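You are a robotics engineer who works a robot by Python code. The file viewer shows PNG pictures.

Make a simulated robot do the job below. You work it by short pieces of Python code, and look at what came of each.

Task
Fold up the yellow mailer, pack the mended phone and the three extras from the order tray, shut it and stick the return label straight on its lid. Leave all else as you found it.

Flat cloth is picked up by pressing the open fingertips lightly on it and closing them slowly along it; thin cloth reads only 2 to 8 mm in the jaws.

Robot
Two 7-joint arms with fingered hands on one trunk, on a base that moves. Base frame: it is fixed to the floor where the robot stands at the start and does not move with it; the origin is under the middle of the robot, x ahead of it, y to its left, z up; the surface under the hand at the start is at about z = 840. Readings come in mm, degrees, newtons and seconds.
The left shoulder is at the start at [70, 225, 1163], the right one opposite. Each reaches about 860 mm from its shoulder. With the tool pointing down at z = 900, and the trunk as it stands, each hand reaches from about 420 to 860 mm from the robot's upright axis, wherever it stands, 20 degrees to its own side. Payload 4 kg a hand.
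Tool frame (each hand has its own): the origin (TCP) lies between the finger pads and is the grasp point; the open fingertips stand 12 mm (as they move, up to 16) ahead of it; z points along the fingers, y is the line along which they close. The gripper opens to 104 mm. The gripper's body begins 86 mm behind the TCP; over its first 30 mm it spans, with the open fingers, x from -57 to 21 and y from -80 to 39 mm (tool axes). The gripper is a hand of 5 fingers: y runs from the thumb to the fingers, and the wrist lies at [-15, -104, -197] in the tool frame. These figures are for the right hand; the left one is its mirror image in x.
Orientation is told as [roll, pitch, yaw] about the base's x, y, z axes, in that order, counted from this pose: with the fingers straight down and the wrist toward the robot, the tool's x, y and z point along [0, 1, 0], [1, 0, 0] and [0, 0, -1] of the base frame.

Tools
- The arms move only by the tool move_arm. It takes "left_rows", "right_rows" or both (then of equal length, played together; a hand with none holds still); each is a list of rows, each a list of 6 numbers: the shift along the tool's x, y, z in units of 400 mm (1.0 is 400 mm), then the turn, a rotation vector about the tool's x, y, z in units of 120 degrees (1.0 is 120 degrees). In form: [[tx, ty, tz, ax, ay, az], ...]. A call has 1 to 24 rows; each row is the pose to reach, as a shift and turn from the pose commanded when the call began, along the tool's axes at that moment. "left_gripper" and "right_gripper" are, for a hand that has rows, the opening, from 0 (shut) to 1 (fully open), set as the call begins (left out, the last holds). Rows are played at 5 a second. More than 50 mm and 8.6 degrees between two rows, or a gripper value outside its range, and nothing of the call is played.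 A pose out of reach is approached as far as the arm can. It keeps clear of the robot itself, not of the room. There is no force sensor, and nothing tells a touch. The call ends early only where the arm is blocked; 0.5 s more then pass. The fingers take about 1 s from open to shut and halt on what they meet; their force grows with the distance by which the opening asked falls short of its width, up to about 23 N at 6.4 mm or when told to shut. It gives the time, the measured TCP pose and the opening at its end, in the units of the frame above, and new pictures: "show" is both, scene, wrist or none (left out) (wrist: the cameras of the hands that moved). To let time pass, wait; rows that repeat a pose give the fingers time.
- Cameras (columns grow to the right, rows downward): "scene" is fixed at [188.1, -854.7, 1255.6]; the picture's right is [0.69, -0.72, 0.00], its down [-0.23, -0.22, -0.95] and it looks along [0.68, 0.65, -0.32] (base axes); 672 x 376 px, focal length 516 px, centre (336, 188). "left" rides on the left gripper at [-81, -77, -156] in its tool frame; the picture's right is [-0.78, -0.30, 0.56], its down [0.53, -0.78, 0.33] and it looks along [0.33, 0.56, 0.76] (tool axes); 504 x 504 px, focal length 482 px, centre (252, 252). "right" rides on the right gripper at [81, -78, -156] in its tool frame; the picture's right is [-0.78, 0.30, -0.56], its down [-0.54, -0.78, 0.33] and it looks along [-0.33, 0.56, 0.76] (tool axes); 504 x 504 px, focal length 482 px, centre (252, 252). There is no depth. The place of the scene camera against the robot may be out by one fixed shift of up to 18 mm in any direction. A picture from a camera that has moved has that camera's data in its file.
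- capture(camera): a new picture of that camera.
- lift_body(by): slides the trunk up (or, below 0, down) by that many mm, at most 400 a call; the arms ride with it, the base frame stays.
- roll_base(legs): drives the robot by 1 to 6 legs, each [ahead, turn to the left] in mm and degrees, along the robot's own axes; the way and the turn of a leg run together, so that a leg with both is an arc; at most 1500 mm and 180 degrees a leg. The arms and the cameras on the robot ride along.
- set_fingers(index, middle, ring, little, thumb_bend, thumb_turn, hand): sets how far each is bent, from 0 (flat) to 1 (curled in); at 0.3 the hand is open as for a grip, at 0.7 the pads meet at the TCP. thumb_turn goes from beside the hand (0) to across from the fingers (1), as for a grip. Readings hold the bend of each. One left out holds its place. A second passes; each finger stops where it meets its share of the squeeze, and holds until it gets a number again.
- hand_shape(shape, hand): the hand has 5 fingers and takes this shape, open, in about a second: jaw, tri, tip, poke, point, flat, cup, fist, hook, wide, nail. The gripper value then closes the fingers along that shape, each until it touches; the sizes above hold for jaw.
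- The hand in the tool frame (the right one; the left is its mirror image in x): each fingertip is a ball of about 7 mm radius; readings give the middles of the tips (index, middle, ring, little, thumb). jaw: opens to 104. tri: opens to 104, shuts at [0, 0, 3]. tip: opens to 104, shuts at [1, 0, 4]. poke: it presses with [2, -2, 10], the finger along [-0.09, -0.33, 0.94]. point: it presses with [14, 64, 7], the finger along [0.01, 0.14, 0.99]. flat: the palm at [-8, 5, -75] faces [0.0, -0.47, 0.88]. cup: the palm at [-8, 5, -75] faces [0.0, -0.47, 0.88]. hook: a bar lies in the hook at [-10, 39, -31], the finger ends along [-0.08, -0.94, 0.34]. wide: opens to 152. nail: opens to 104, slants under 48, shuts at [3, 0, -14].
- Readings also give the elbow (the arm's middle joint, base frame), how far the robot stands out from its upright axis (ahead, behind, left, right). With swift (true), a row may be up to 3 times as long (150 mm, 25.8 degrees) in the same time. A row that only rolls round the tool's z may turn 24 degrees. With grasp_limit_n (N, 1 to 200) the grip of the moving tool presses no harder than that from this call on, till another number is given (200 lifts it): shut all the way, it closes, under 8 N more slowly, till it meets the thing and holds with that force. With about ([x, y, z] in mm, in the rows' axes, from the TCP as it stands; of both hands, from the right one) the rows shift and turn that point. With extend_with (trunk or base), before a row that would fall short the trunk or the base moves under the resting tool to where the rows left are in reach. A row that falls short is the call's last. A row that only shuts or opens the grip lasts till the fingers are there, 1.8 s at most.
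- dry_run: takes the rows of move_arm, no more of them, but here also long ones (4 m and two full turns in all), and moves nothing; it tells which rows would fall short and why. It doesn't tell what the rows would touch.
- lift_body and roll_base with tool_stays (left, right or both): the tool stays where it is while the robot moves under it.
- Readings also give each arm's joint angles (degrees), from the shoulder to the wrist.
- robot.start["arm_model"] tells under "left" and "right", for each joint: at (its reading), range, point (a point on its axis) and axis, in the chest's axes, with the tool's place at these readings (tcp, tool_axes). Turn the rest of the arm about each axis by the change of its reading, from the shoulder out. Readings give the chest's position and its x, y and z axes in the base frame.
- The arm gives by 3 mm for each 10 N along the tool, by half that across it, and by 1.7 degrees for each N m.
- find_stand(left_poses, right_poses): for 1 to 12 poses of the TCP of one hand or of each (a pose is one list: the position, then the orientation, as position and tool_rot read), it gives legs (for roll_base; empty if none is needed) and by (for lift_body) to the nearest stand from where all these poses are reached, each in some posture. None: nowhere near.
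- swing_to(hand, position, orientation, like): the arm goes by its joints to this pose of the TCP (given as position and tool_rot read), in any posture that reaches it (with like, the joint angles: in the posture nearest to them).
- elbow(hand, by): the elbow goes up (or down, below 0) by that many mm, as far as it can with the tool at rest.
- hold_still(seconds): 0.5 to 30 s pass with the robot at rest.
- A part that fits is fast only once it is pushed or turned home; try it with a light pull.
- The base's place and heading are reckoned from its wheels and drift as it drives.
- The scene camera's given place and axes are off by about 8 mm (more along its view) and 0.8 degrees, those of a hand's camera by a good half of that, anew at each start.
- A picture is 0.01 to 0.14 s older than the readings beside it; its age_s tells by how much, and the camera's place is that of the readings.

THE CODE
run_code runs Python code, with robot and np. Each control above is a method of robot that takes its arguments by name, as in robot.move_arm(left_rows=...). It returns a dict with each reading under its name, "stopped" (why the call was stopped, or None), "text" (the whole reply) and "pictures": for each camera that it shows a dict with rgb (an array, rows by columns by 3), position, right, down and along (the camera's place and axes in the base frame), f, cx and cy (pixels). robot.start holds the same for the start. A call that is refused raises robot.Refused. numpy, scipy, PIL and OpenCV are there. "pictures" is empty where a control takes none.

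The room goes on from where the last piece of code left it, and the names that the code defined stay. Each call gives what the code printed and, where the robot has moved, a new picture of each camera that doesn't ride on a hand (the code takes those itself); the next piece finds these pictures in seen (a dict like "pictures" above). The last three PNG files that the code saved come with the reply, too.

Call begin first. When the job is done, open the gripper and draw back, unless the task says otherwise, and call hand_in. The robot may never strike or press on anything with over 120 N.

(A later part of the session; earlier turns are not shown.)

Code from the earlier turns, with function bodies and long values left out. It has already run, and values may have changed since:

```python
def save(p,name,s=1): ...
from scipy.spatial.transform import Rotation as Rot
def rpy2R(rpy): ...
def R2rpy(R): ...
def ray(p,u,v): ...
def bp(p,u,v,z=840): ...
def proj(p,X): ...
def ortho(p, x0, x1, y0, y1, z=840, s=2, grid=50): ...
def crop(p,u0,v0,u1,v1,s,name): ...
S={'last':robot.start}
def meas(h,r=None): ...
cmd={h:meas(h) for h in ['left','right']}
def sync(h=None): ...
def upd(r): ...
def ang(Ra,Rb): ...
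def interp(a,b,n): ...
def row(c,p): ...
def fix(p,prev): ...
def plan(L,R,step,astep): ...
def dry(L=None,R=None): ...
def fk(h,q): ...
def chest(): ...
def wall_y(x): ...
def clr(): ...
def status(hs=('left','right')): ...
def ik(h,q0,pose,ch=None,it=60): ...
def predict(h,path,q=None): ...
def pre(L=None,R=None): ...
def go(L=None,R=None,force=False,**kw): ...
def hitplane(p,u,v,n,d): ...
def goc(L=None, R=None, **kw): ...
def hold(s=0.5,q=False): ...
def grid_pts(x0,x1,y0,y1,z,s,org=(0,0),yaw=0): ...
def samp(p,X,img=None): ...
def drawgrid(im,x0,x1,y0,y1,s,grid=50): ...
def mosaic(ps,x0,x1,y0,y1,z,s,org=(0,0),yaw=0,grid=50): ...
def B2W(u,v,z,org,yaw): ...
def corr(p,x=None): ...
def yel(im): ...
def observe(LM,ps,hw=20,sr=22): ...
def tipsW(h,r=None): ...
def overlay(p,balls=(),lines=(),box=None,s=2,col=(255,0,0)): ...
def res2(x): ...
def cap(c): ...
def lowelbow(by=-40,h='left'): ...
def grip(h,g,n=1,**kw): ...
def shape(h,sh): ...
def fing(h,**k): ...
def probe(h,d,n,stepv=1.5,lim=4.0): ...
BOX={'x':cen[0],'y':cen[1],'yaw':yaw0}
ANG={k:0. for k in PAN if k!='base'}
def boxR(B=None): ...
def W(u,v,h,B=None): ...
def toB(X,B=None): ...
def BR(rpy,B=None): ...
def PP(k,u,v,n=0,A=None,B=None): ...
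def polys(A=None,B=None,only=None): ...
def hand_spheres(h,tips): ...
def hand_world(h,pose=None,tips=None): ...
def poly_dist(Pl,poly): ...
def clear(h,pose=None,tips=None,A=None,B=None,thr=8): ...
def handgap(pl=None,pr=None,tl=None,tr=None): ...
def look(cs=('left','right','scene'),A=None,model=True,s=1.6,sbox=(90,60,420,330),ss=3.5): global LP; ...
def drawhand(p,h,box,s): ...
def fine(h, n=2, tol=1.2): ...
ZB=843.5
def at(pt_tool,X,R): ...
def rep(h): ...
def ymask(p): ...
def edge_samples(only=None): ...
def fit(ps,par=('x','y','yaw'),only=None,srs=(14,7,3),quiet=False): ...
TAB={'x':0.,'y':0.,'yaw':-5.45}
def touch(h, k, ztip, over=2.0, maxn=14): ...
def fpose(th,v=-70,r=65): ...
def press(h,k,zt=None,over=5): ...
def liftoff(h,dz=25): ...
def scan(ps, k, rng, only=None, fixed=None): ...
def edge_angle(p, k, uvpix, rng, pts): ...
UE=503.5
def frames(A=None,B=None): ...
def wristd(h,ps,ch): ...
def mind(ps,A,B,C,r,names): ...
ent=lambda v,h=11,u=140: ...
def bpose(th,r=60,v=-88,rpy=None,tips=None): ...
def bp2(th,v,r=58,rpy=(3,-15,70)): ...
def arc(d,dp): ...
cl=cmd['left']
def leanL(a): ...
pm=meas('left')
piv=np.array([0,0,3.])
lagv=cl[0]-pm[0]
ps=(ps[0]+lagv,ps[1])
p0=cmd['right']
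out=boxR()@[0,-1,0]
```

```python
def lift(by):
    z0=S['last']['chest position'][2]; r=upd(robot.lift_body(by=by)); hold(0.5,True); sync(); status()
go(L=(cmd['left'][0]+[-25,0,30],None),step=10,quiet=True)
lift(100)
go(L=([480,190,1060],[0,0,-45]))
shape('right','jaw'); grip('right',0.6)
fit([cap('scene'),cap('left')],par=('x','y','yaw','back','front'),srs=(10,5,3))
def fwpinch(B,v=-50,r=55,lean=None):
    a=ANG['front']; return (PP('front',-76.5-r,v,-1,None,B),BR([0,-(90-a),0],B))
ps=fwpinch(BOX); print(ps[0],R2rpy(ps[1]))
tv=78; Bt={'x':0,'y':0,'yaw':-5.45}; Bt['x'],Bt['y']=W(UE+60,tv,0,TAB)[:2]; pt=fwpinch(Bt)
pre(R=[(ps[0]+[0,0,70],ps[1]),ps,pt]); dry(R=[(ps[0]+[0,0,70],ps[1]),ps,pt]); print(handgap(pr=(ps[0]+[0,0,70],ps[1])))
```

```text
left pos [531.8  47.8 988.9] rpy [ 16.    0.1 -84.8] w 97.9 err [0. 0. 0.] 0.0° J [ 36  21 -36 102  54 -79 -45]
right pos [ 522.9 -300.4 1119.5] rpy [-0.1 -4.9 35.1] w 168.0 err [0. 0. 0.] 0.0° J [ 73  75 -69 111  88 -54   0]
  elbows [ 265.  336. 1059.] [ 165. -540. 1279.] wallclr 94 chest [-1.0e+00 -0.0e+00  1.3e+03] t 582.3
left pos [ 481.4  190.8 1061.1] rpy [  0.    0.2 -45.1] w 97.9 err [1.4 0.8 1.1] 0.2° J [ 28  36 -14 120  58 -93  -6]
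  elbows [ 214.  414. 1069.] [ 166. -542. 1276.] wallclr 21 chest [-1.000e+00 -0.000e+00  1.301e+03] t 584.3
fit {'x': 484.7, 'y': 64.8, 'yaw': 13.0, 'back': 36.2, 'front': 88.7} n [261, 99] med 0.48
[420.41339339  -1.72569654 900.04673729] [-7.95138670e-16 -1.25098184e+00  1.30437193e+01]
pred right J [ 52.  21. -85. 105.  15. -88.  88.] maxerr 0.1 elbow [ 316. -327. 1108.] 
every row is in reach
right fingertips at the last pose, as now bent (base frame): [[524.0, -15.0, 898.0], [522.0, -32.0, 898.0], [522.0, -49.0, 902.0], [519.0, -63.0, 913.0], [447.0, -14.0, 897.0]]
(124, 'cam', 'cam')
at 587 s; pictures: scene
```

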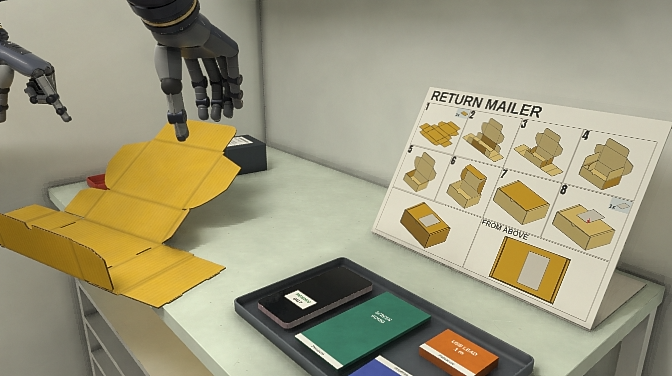

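```python
lowelbow(-35)
go(R=[(ps[0]+[0,0,75],ps[1])]); go(R=ps,step=15); fine('right')
r=grip('right',0,grasp_limit_n=8); print(r['right_gripper_width'],r['right_fingertips'])
look(('right','scene'),sbox=(0,60,330,360),ss=3)
```

```text
left pos [ 481.3  190.6 1060.9] rpy [  0.   0. -45.] w 97.9 err [1.3 0.6 0.9] 0.0° J [  25   25   -6  120   51 -102  -13]
  elbows [ 216.  361. 1038.] [ 161. -539. 1280.] wallclr 74 chest [-1.000e+00 -1.000e+00  1.302e+03] t 588.1
right pos [4.190e+02 1.000e-01 9.765e+02] rpy [ 0.2 -1.1 13. ] w 63.0 err [-1.4  1.8  1.5] 0.3° J [ 58  25 -86 124  23 -92  79]
  elbows [ 215.  360. 1038.] [ 330. -348. 1137.] wallclr 75 chest [ 0.000e+00 -1.000e+00  1.301e+03] t 590.7
right pos [417.3   1.7 901.4] rpy [ 0.2 -1.  13.1] w 63.0 err [-3.1  3.4  1.4] 0.3° J [ 52  25 -91 117  14 -83  81]
  elbows [ 215.  360. 1038.] [ 308. -347. 1110.] wallclr 75 chest [  -0.   -0. 1301.] t 592.3
0.9 [[6.2, 2.2, 4.4], [-11.3, 2.6, 4.5], [-28.5, 1.4, 1.1], [-42.6, 43.5, -12.0], [-0.1, -12.8, 2.9]]
at 596 s; pictures: scene, s.png, h.png
```

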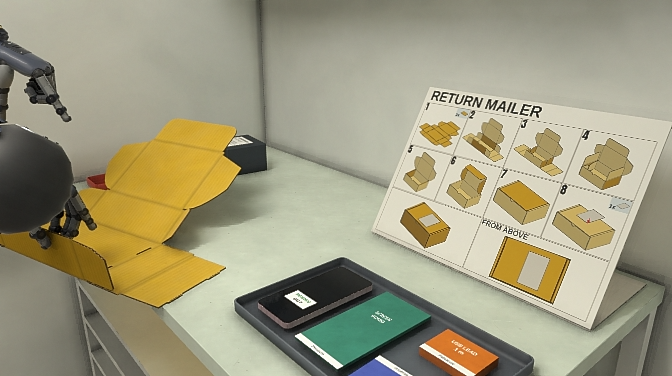

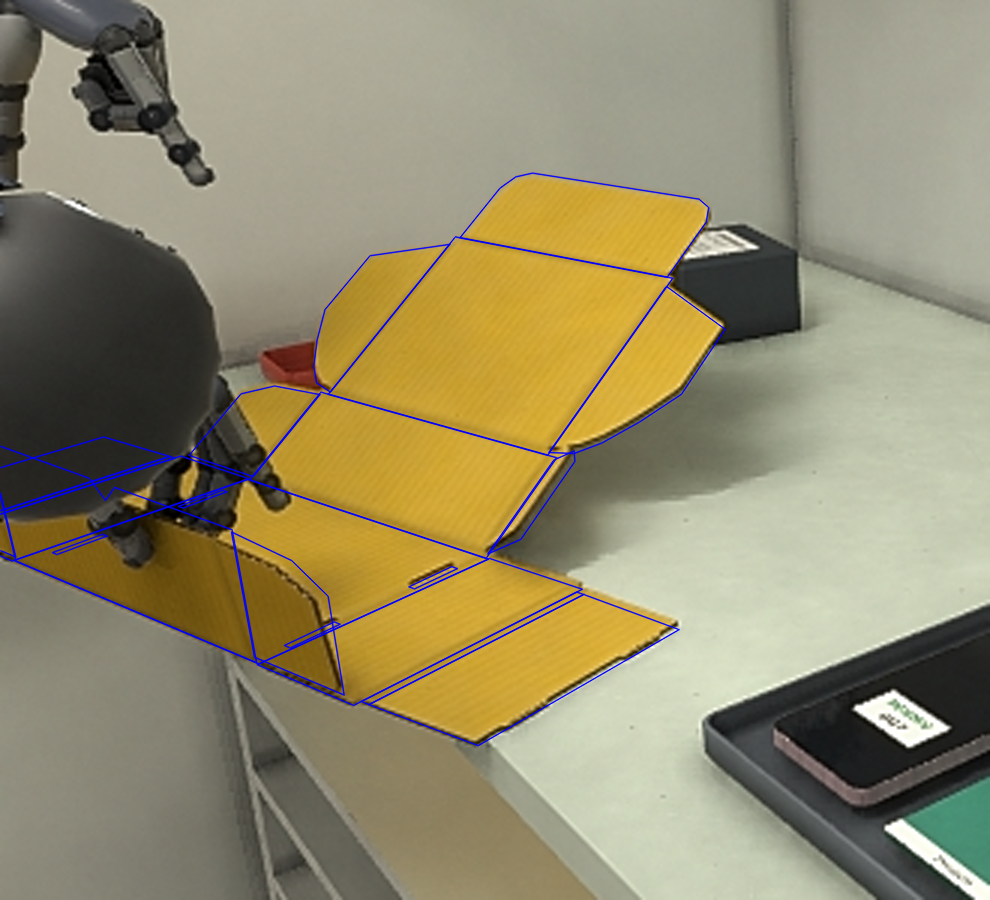

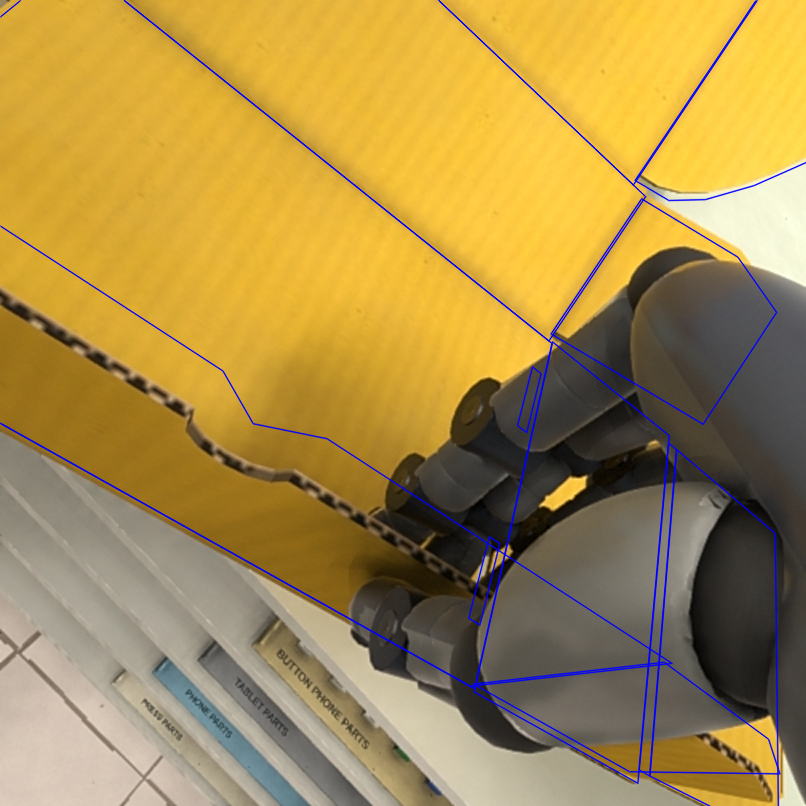

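```python
ANG['front']=82
go(R=pt,step=8,astep=2.0)
BOX.update(Bt); fit([cap('scene'),cap('left'),cap('right')],srs=(20,10,5,3)); print(toB(W(0,0,0),TAB)-[UE,0,0])
grip('right',0.6,grasp_limit_n=200); go(R=(cmd['right'][0]+[-5,0,70],None),step=20)
go(R=([480,-170,1030],[0,0,30]))
fit([cap('scene'),cap('left'),cap('right')],par=('x','y','yaw','back','front'),srs=(10,5,3))
look(sbox=(0,60,330,360),ss=3)
```

```text
right pos [488.2 -19.2 899.9] rpy [ 0.2 -1.3 -5.2] w 0.1 err [ 1.9 -0.9  1.1] 0.3° J [ 52  21 -85 105  15 -88  88]
  elbows [ 217.  362. 1039.] [ 315. -327. 1107.] wallclr 73 chest [  -0.   -0. 1301.] t 598.2
fit {'x': 558.7, 'y': 30.0, 'yaw': -2.3} n [313, 127, 56] med 0.79
[49.84811909 82.90670235  0.        ]
right pos [479.  -16.6 971.3] rpy [ 0.2 -1.4 -5.2] w 64.8 err [-2.3  1.7  2.5] 0.4° J [ 56  22 -80 113  21 -97  86]
  elbows [ 217.  362. 1039.] [ 331. -329. 1130.] wallclr 73 chest [  -0.   -0. 1301.] t 600.9
right pos [ 482.7 -169.4 1032.5] rpy [-0.1 -0.5 30.3] w 64.6 err [2.7 0.6 2.5] 0.6° J [ 65  60 -75 124  54 -60  38]
  elbows [ 214.  363. 1037.] [ 236. -501. 1227.] wallclr 73 chest [   0.   -0. 1301.] t 602.7
fit {'x': 561.5, 'y': 29.7, 'yaw': -3.2, 'back': 34.8, 'front': 85.2} n [340, 192, 117] med 0.52
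at 603 s; pictures: scene, s.png, h.png
```

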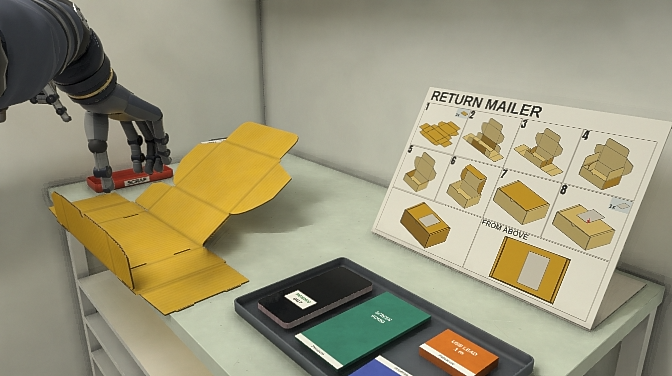

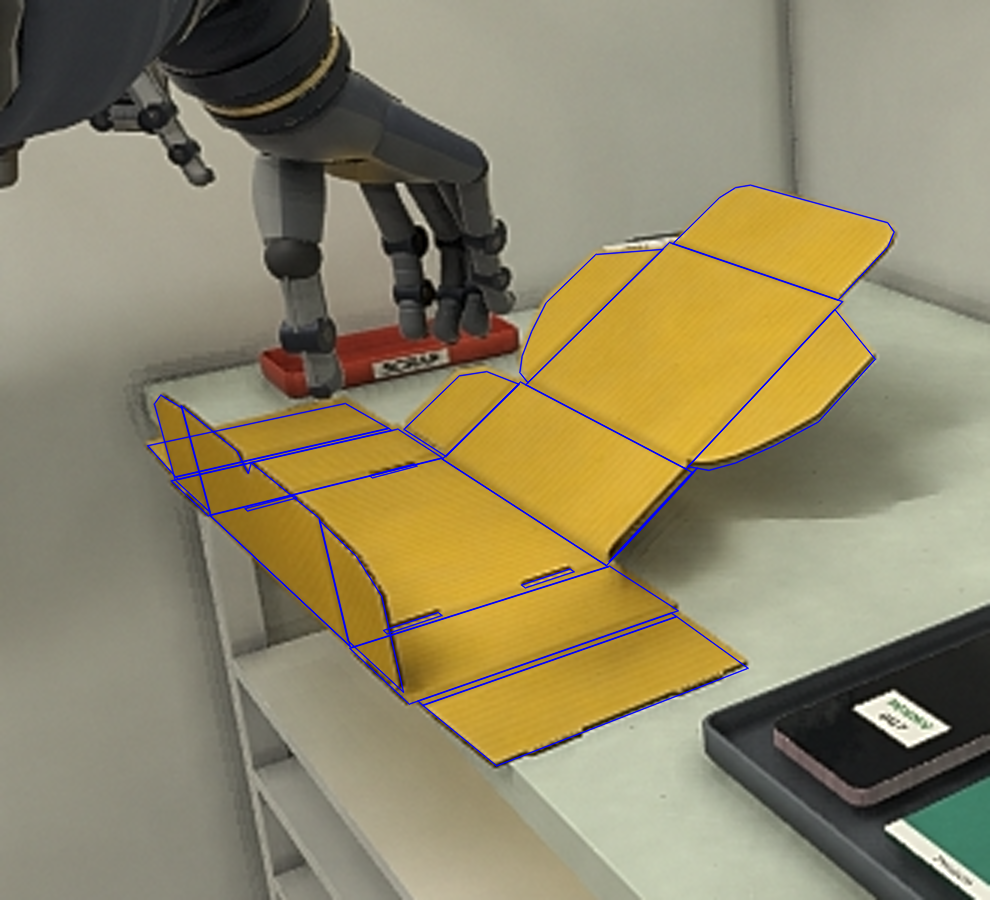

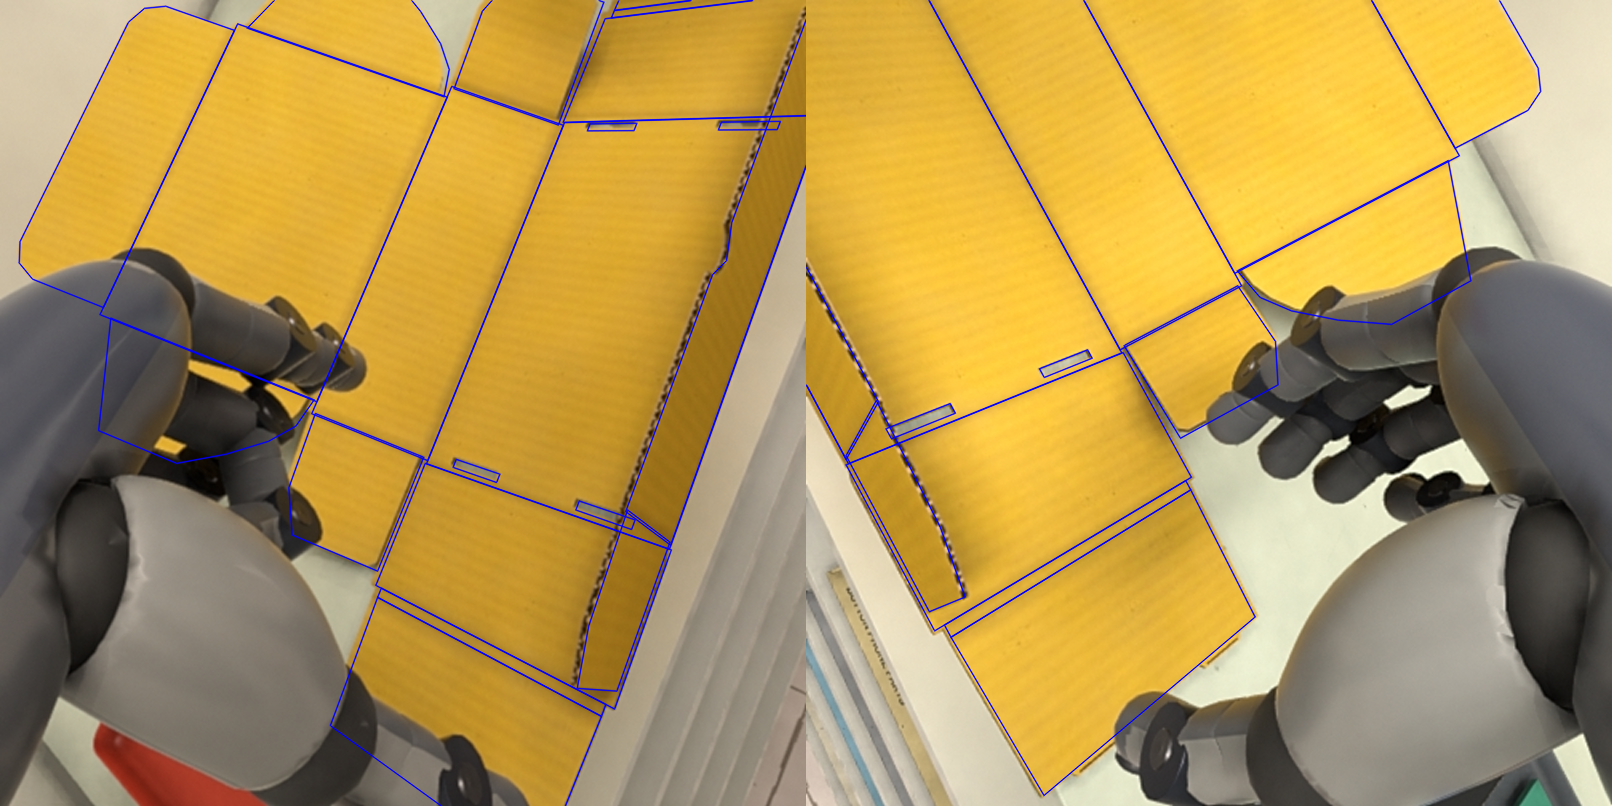

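```python
ANG['beR']=31
r=fing('right',index=0.55,middle=0.55,ring=0.55,little=0.55,thumb_bend=0.15,thumb_turn=1); hold(1.5,True); JS=np.array(S['last']['right_fingertips']); print(JS)
def sideR(phi,tau,psi=0):
    a=np.radians(phi); n=np.array([-np.sin(a),0,np.cos(a)]); rad=np.array([np.cos(a),0,np.sin(a)])
    R=np.stack([rad,-n,[0,1,0]],1)
    return boxR()@R@Rot.from_rotvec([0,-np.radians(tau),0]).as_matrix()@Rot.from_rotvec([np.radians(psi),0,0]).as_matrix()
def lpose(th,ld,r=135,v=-88,phi=None,tau=12,gap=0):
    A={'back':th,'lid':ld}; phi=np.interp(th+ld,[35,70,105,125],[45,68,88,95]) if phi is None else phi
    R=sideR(phi,tau); ps=at(JS[0],PP('lid',76.5+r,v,-9,A),R)
    C,rr,nm=hand_spheres('right',JS); n=frames(A)['lid'][0][:,2]; sel=np.array([q[1:]=='3' and q[0]!='t' for q in nm])
    m,_=mind(ps,A,BOX,C[sel],rr[sel],['lid']); Cw=ps[0]+C[sel]@ps[1].T
    g=(-(Cw-PP('lid',200,0,0,A))@n-rr[sel]-2).min()
    return (ps[0]+n*(g-gap),R)
Lh=at([0,0,3],W(-5,-10,7),BR([0,0,-90])@Rot.from_rotvec([0,np.radians(28),0]).as_matrix())
TL=np.array(S['last']['left_fingertips'])
for th,ld in [(35,0),(55,10),(75,11),(95,11),(113,11)]:
    ps=lpose(th,ld); A={'back':th,'lid':ld}
    print(th,R2rpy(ps[1]).round(),clear('right',ps,A=A,thr=6),clear('left',Lh,A=A,thr=12),handgap(Lh,ps),round(wristd('right',ps,(0,0,1240))))
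p0=lpose(35,0,gap=10); o=boxR()@[0,-110,0]
dry(R=[(p0[0]+o+[-30,0,60],p0[1]),(p0[0]+o,p0[1]),p0]+[lpose(t,11) for t in (55,75,95,113)]); pre(L=Lh)
```

```text
[[  5.7  27.1   4.1]
 [-11.1  27.    4.2]
 [-28.7  27.5   1.2]
 [-43.   29.1 -12.2]
 [  0.7 -71.5  -3.6]]
35 [78. 45. -3.] {'lid': ('i3', 1.0), 'wingR': ('palm', -7.9)} {'base': ('i3', 0.4), 'table': ('i3', 2.5)} (129, 'palm', 't3') 633
55 [78. 25. -3.] {'lid': ('i3', 1.0), 'wingR': ('palm', -7.7)} {'base': ('i3', 0.4), 'table': ('i3', 2.5)} (90, 'palm', 't3') 565
75 [78. 13. -3.] {'lid': ('r3', 1.0), 'wingR': ('palm', -9.0)} {'base': ('i3', 0.4), 'table': ('i3', 2.5)} (69, 'palm', 't3') 518
95 [78.  2. -3.] {'lid': ('r3', 2.7), 'wingR': ('palm', -3.0)} {'base': ('i3', 0.4), 'table': ('i3', 2.5)} (54, 'palm', 't3') 483
113 [78. -5. -3.] {'lid': ('l3', 3.2), 'wingR': ('l3', 1.0)} {'base': ('i3', 0.4), 'lid': ('wrist', 0.7), 'tuck': ('wrist', -3.2), 'wingL': ('wrist', 8.0), 'table': ('i3', 2.5)} (50, 'palm', 't3') 460
right hand would fall short: row 2, 3 (row 2: the arm is stretched; short by 47.0 mm and 0.0 degrees; another posture of the arm reaches the last pose; with extend_with the robot looks for a place from which the rows are in reach)
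right fingertips at the last pose, as now bent (base frame): [[597.0, -60.0, 978.0], [598.0, -64.0, 961.0], [599.0, -70.0, 945.0], [602.0, -86.0, 933.0], [499.0, -63.0, 966.0]]
pred left J [ 24.  14. -35.  85.  48. -58. -75.] maxerr 0.0 elbow [ 216.  290. 1011.] minwallclr 83
at 605 s; pictures: scene
```

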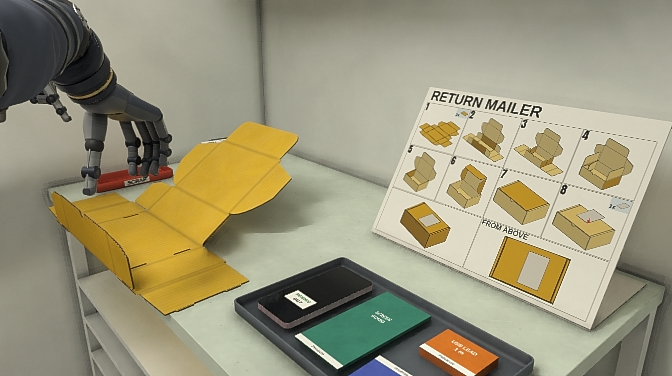

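```python
go(L=([500,170,1090],[0,0,-50]),R=([500,-300,1090],[0,0,30]))
lift(-60)
r=upd(robot.roll_base(legs=[[50,0]])); hold(0.5,True); sync(); status()
fit([cap('scene'),cap('left'),cap('right')],par=('x','y','yaw','back','front'),srs=(10,5,3))
Lh=at([0,0,3],W(-5,-10,7),BR([0,0,-90])@Rot.from_rotvec([0,np.radians(28),0]).as_matrix())
def lpose(th,ld,r=116,v=-94,phi=None,tau=10,gap=0,psi=-6):
    A={'back':th,'lid':ld}; phi=np.interp(th+ld,[35,70,105,125],[42,66,92,104]) if phi is None else phi
    R=sideR(phi,tau,psi); ps=at(JS[0],PP('lid',76.5+r,v,-9,A),R)
    C,rr,nm=hand_spheres('right',JS); n=frames(A)['lid'][0][:,2]; sel=np.array([q in('i3','m3') for q in nm])
    Cw=ps[0]+C[sel]@ps[1].T
    g=(-(Cw-PP('lid',200,0,0,A))@n-rr[sel]-2).min()
    return (ps[0]+n*(g-gap),R)
for psi in (-8,0,8):
  for th,ld in [(35,0),(55,8),(75,8),(95,8),(113,8)]:
    ps=lpose(th,ld,psi=psi); A={'back':th,'lid':ld}
    print(psi,th,clear('right',ps,A=A,thr=6),handgap(Lh,ps),round(wristd('right',ps,(50,0,1240))))
```

```text
left pos [ 499.9  169.4 1091.5] rpy [  0.2   0.3 -49.6] w 97.9 err [-0.1 -0.6  1.5] 0.5° J [  35   30  -15  116   58 -100   -9]
right pos [ 501.8 -299.4 1091.2] rpy [ 0.  -0.5 30.2] w 83.7 err [1.8 0.6 1.2] 0.5° J [ 70  76 -69 116  80 -56  10]
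  elbows [ 255.  381. 1076.] [ 162. -543. 1274.] wallclr 51 chest [1.000e+00 0.000e+00 1.302e+03] t 606.9
left pos [ 500.5  168.8 1032. ] rpy [  0.1   0.3 -50. ] w 97.9 err [0. 0. 0.] 0.0° J [  36   30  -15  116   58 -100   -9]
right pos [ 502.2 -299.6 1032.3] rpy [-0.1 -0.5 30.2] w 83.7 err [0. 0. 0.] 0.0° J [ 71  76 -70 115  80 -56  10]
  elbows [ 257.  383. 1015.] [ 162. -542. 1214.] wallclr 48 chest [-0.000e+00 -1.000e+00  1.241e+03] t 608.7
left pos [ 550.7  170.5 1031.9] rpy [  0.    0.3 -49.9] w 97.9 err [0. 0. 0.] 0.0° J [  36   30  -15  116   58 -100   -9]
right pos [ 551.6 -300.4 1031.4] rpy [-0.1 -0.4 30.2] w 83.7 err [0. 0. 0.] 0.0° J [ 71  76 -70 115  80 -56  10]
  elbows [ 305.  382. 1015.] [ 214. -538. 1216.] wallclr 45 chest [  48.   -0. 1242.] t 610.7
fit {'x': 561.2, 'y': 30.1, 'yaw': -2.9, 'back': 34.9, 'front': 85.7} n [303, 98, 51] med 0.53
-8 35 {'lid': ('i3', 1.0), 'wingR': ('i1', -9.3)} (111, 'palm', 't3') 552
-8 55 {'back': ('l3', 1.6), 'lid': ('r3', 0.9), 'beR': ('l3', 2.0), 'wingR': ('i1', -7.4)} (76, 'palm', 't3') 495
-8 75 {'back': ('l3', -0.9), 'lid': ('r3', -0.8), 'beR': ('l3', -0.4), 'wingR': ('palm', -5.9)} (53, 'palm', 't3') 458
-8 95 {'back': ('l3', -3.1), 'lid': ('r3', -2.3), 'beR': ('l3', -2.6), 'wingR': ('palm', -5.2)} (35, 'palm', 't3') 439
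-8 113 {'back': ('l3', -4.8), 'lid': ('r3', -4.2), 'beR': ('l3', -5.6), 'wingR': ('palm', -3.5)} (26, 'i1', 't3') 438
0 35 {'lid': ('i3', 1.0), 'wingR': ('palm', -2.2)} (120, 'palm', 't3') 578
0 55 {'back': ('r3', 3.1), 'lid': ('m3', 1.0), 'beR': ('l3', 4.1), 'wingR': ('palm', -0.2)} (87, 'palm', 't3') 522
0 75 {'back': ('l3', 1.2), 'lid': ('r3', -0.3), 'beR': ('l3', 1.6), 'wingR': ('palm', -0.4)} (65, 'palm', 't3') 483
0 95 {'back': ('l3', -1.2), 'lid': ('r3', -1.8), 'beR': ('l3', -0.7), 'wingR': ('palm', -0.8)} (48, 'palm', 't3') 459
0 113 {'back': ('l3', -4.0), 'lid': ('r3', -3.8), 'beR': ('l3', -3.7), 'wingR': ('r3', -2.1)} (38, 'i1', 't3') 451
8 35 {'lid': ('i3', 1.0), 'wingR': ('palm', 2.3), 'table': ('l1', 2.7)} (130, 'palm', 't3') 607
8 55 {'back': ('r3', 3.5), 'lid': ('m3', 1.0), 'wingR': ('r3', 2.6)} (99, 'palm', 't3') 552
8 75 {'back': ('r3', 2.2), 'lid': ('r3', 0.1), 'beR': ('l3', 3.5), 'wingR': ('r3', 1.1)} (78, 'palm', 't3') 512
8 95 {'back': ('l3', 0.7), 'lid': ('r3', -1.4), 'beR': ('l3', 1.1), 'wingR': ('r3', -0.2)} (62, 'palm', 't3') 482
8 113 {'back': ('l3', -2.6), 'lid': ('r3', -3.4), 'beR': ('l3', -2.1), 'wingR': ('r3', -1.8)} (50, 'i1', 't3') 468
at 611 s; pictures: scene
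```

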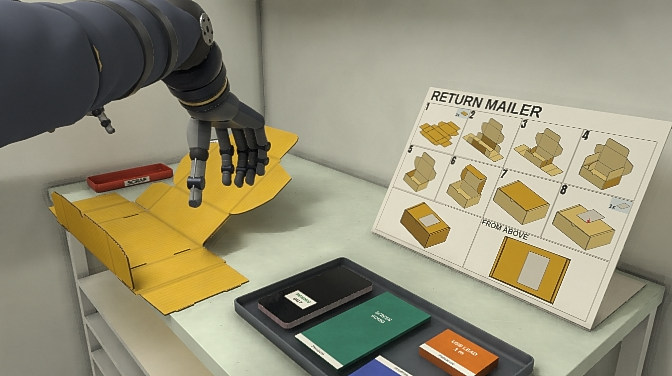

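```python
lp=lambda th,ld,**k: lpose(th,ld,**{'r':122,'psi':7,'tau':12,**k})
lowelbow(-25)
go(L=[(Lh[0]+[0,0,110],Lh[1]),(Lh[0]+[0,0,10],Lh[1])]); fine('left'); press('left',0,ZB+7,over=7)
p0=lp(35,0,gap=8,phi=44); pe=lp(35,0,gap=8,phi=44,psi=0); o=boxR()@[0,-95,0]
path=[(pe[0]+o+[-30,-10,90],pe[1]),(pe[0]+o,pe[1]),p0]
for a in plan(None,path,15,5)['right'][::3]:
    c=clear('right',a,thr=5)
    if c: print(c)
C,r_,nm=hand_world('right',path[1]); Cb=toB(C); m=Cb[:,1]-r_<-325; print('min height over tray',(Cb[m,2]-r_[m]).min())
pre(R=path); dry(R=path+[lp(t,8) for t in (55,75,95,113)]);
```

```text
left pos [ 550.4  170.6 1031.9] rpy [  0.    0.2 -49.9] w 97.9 err [-0.3  0.1  0. ] 0.1° J [  34   21   -8  116   52 -107  -14]
  elbows [310. 340. 993.] [ 212. -538. 1213.] wallclr 86 chest [ 5.000e+01 -1.000e+00  1.241e+03] t 611.6
left pos [556.8  19.  862.1] rpy [ 28.2   0.  -93.2] w 97.9 err [ 2.5 -1.4 -1. ] 0.3° J [ 22  19 -37 104  44 -67 -61]
  elbows [256. 321. 954.] [ 212. -542. 1216.] wallclr 110 chest [  50.   -0. 1240.] t 614.3
left tips box [[-6.5, -70.6, 4.8], [-9.0, 47.7, 6.2]] tool [1.8, 58.5, 2.5] [0.4, -59.8, 0.7] lag [-3.2 -1.9  5.4]
{'table': ('l1', 4.0)}
{'table': ('l1', 1.9)}
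min height over tray 66.4499102556204
pred right J [ 58.  22. -64.  39. 127. -56.  39.] maxerr 0.0 elbow [ 385. -336. 1082.] 
every row is in reach
right fingertips at the last pose, as now bent (base frame): [[594.0, -64.0, 959.0], [597.0, -68.0, 943.0], [600.0, -75.0, 927.0], [605.0, -90.0, 916.0], [498.0, -79.0, 939.0]]
at 619 s; pictures: scene
```

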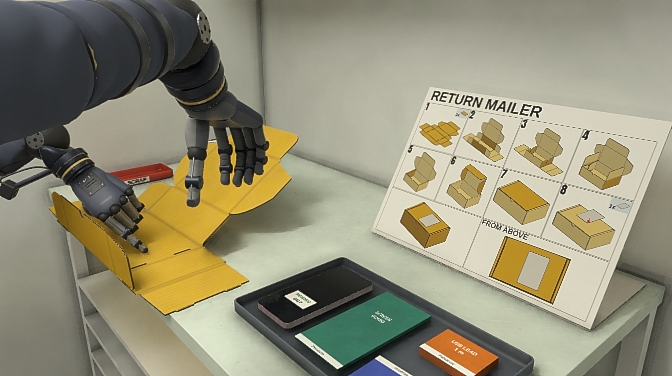

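```python
p0=lp(35,0,gap=6,phi=42,r=134); pe=lp(35,0,gap=6,phi=42,psi=0,r=134)
path=[(pe[0]+o+[-30,-10,90],pe[1]),(pe[0]+o,pe[1])]
print(clear('right',p0,thr=12))
go(R=path); fine('right'); go(R=p0,step=15); rep('right')
go(R=[lp(38,3,r=134),lp(46,7,r=130),lp(56,8,r=126)],step=6,astep=3); rep('right'); rep('left')
ANG.update(back=56,lid=8)
fit([cap('scene'),cap('left')],par=('x','y','yaw','back'),srs=(20,10,5,3))
look(sbox=(0,30,330,360),ss=3)
```

```text
{'lid': ('i3', 6.7), 'wingR': ('palm', 0.8), 'table': ('l1', 9.9)}
right pos [ 726.  -173.2  921.8] rpy [78.1 48.  -2.7] w 83.8 err [ 0.5 -0.4  1.4] 0.2° J [ 59  32 -64  43 125 -58  43]
  elbows [249. 323. 950.] [ 364. -389. 1098.] wallclr 109 chest [  49.   -0. 1240.] t 623.6
right pos [730.4 -80.  917.6] rpy [85.6 48.8  7.2] w 83.8 err [-0.7  1.1 -2.7] 0.3° J [ 59  20 -62  35 124 -59  41]
  elbows [249. 323. 950.] [ 395. -324. 1086.] wallclr 109 chest [  49.   -0. 1240.] t 627.3
right tips box [[195.4, -93.0, 57.2], [129.6, -112.6, 128.7]] tool [5.7, 27.1, 4.1] [0.9, -71.6, -3.3] lag [-0.7  1.1 -2.7]
right pos [682.4 -76.  950.1] rpy [81.6 29.3  4.9] w 83.4 err [ 0.4  2.7 -2.2] 0.2° J [ 50  35 -60  69 121 -39  37]
  elbows [250. 319. 952.] [ 338. -406. 1068.] wallclr 113 chest [  49.   -2. 1242.] t 630.1
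right tips box [[151.0, -91.2, 98.6], [65.7, -111.3, 142.8]] tool [6.2, 26.1, 4.3] [0.9, -71.6, -3.3] lag [ 0.4  2.7 -2.2]
left tips box [[-7.7, -66.5, 6.1], [-9.3, 43.2, 7.4]] tool [-0.6, 52.5, 3.7] [-0.8, -57.2, 1.3] lag [-2.9 -3.8  8.3]
fit {'x': 559.9, 'y': 28.3, 'yaw': -3.0, 'back': 54.9} n [145, 71] med 0.61
at 632 s; pictures: scene, s.png, h.png
```

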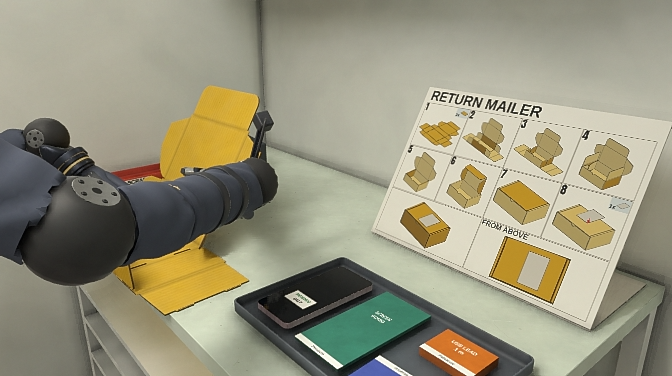

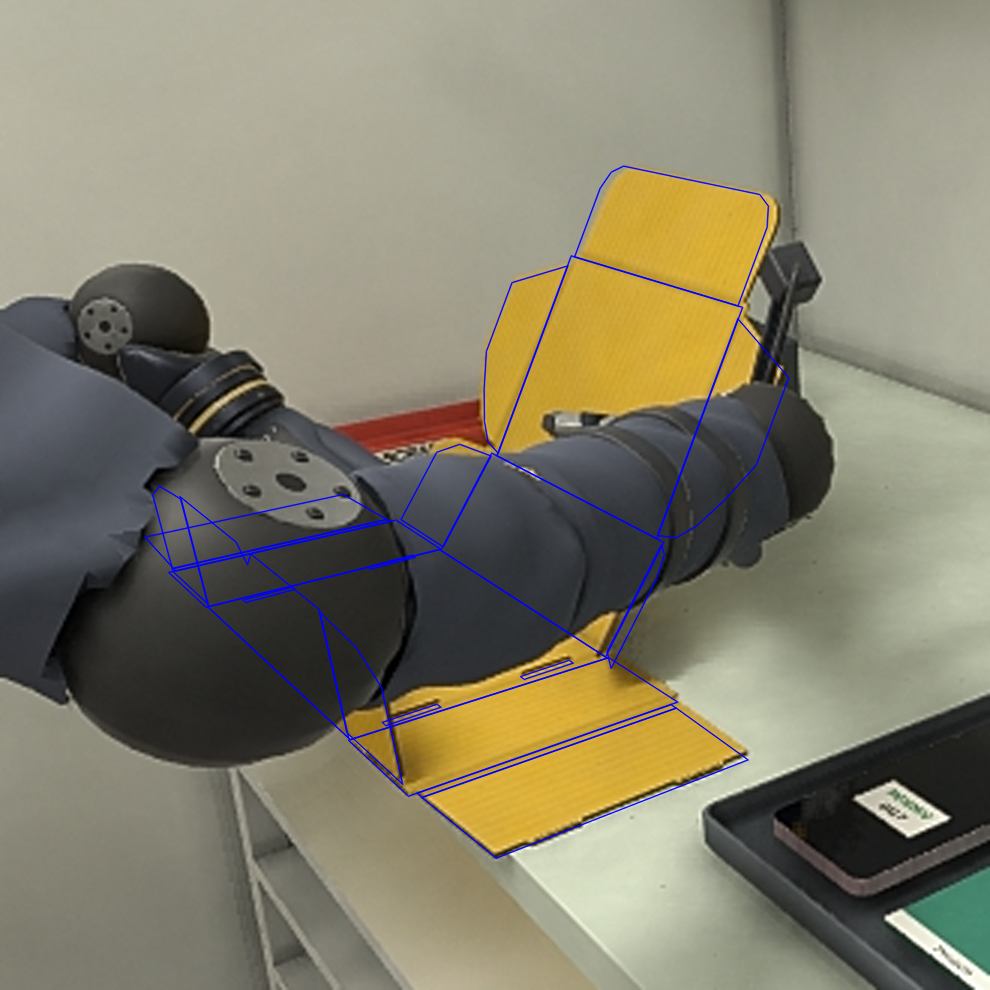

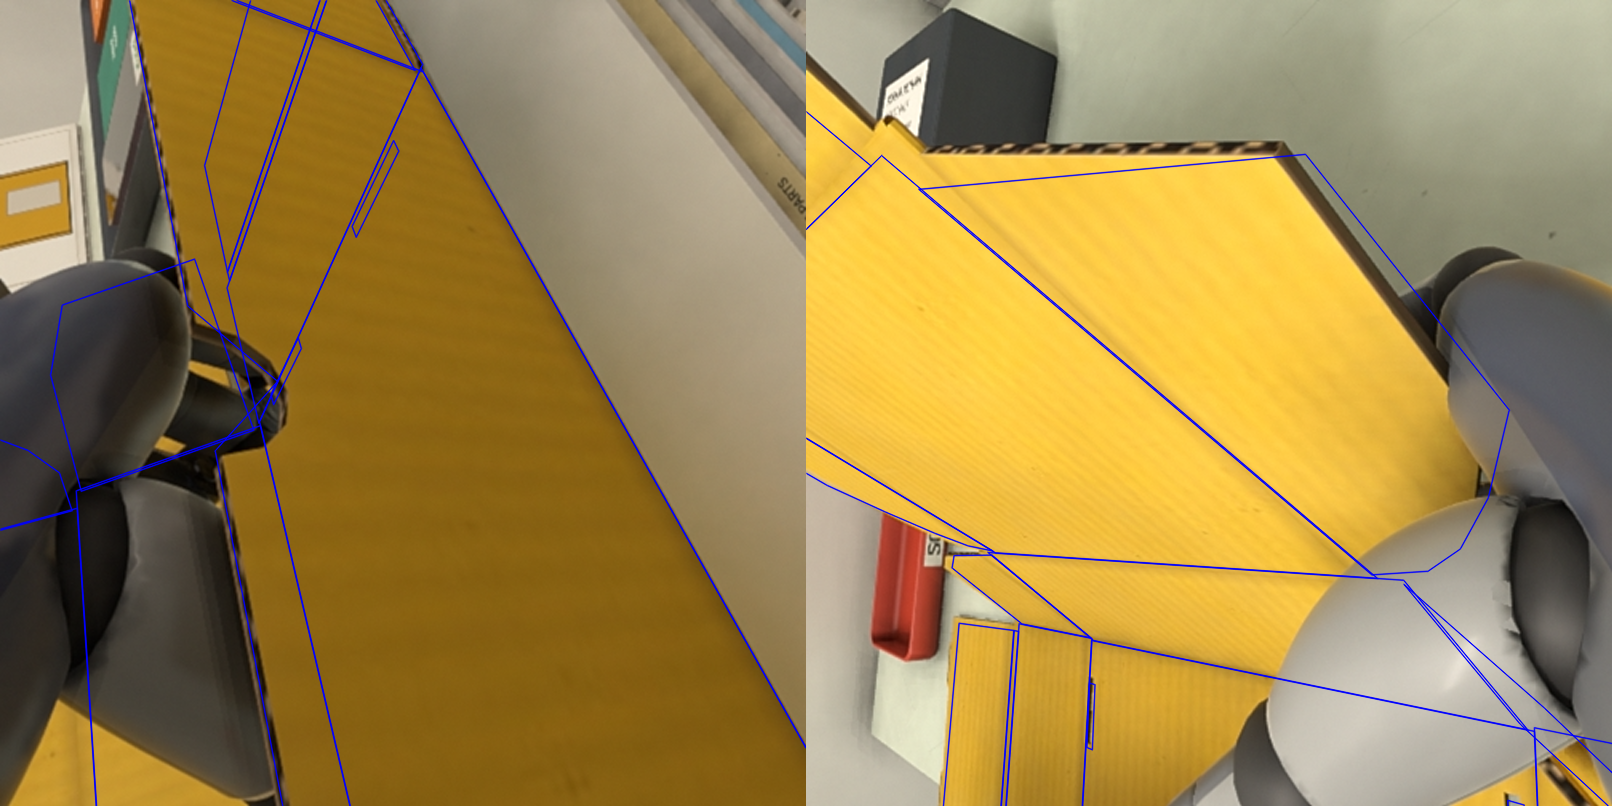

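```python
lp=lambda th,ld,**k: lpose(th,ld,**{'r':122,'psi':12,'tau':12,'v':-97,**k})
hold(4,True)
go(R=[lp(66,8),lp(74,8)],step=6,astep=3,quiet=True); hold(8,True)
go(R=[lp(84,8),lp(92,8)],step=6,astep=3); rep('right'); rep('left')
ANG.update(back=91,lid=7)
fit([cap('scene'),cap('left')],par=('x','y','yaw','back'),srs=(20,10,5,3))
look(sbox=(0,30,330,360),ss=3)
```

```text
right pos [609.5 -79.9 960. ] rpy [78.2  4.2  8.4] w 84.2 err [ 0.9  2.3 -1.6] 0.5° J [ 32  42 -47  87 125 -31   7]
  elbows [247. 321. 952.] [ 262. -434. 1029.] wallclr 111 chest [  48.   -2. 1242.] t 649.8
right tips box [[80.5, -95.0, 119.6], [-14.0, -122.5, 123.3]] tool [6.0, 26.5, 4.0] [0.9, -71.6, -3.3] lag [ 0.9  2.3 -1.6]
left tips box [[-5.0, -64.8, 6.9], [-8.4, 45.1, 7.3]] tool [1.2, 52.7, 3.7] [-0.8, -57.2, 1.3] lag [-3.1 -3.8  8.2]
fit {'x': 559.9, 'y': 29.0, 'yaw': -3.1, 'back': 90.7} n [224, 66] med 0.65
at 651 s; pictures: scene, s.png, h.png
```

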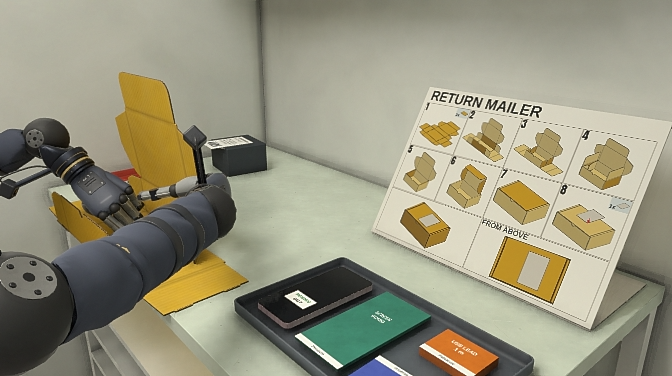

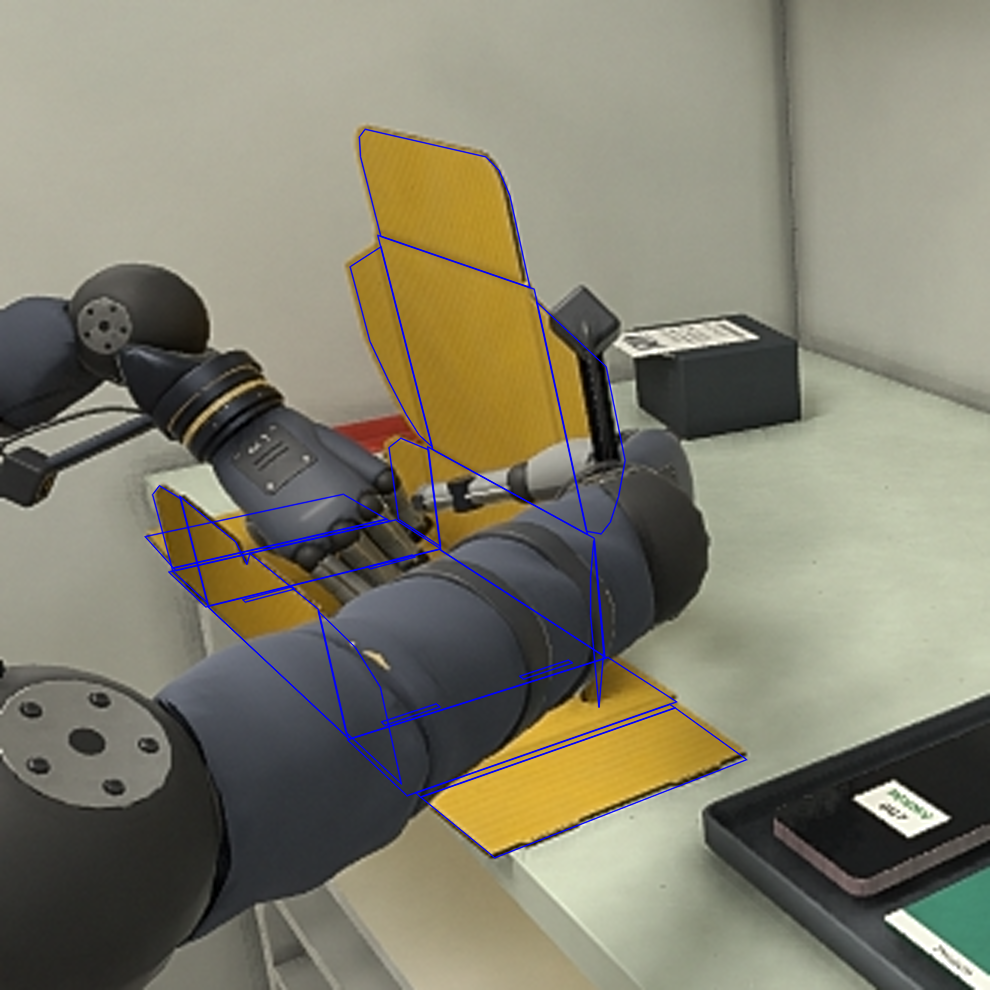

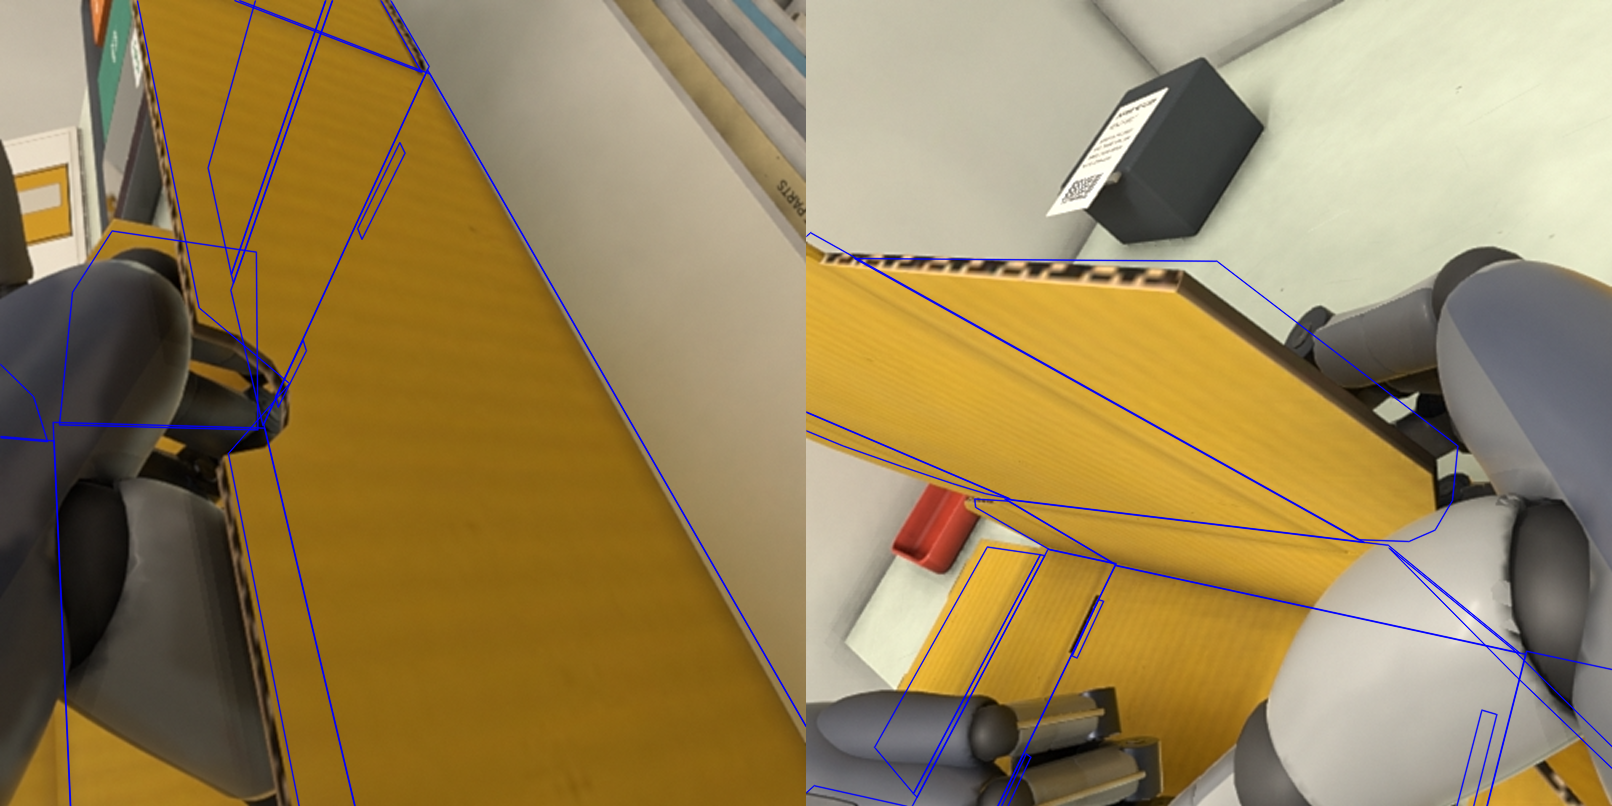

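```python
hold(8,True)
ANG['beR']=38
go(R=[lp(100,8)],step=4,astep=2); rep('right'); rep('left'); hold(3,True)
ANG.update(back=98,lid=8)
fit([cap('scene'),cap('left')],par=('x','y','yaw','back','lid'),srs=(12,6,3))
look(('right','scene'),sbox=(30,60,270,330),ss=4)
```

```text
right pos [596.9 -78.  959.2] rpy [77.3 -2.1  8.4] w 84.3 err [4.6 2.7 0.6] 0.9° J [ 27  41 -43  90 126 -30  -1]
  elbows [247. 325. 953.] [ 250. -428. 1018.] wallclr 107 chest [ 4.800e+01 -1.000e+00  1.242e+03] t 662.7
right tips box [[67.7, -94.3, 121.1], [-26.8, -122.1, 114.7]] tool [5.5, 26.7, 4.2] [0.9, -71.6, -3.3] lag [4.6 2.7 0.6]
left tips box [[-7.7, -63.0, 6.5], [-9.1, 45.6, 7.7]] tool [-0.4, 51.4, 4.3] [-0.8, -57.2, 1.3] lag [-4.2 -2.5  8.9]
fit {'x': 561.3, 'y': 31.5, 'yaw': -3.2, 'back': 99.6, 'lid': 7.1} n [237, 55] med 0.62
at 667 s; pictures: scene, s.png, h.png
```

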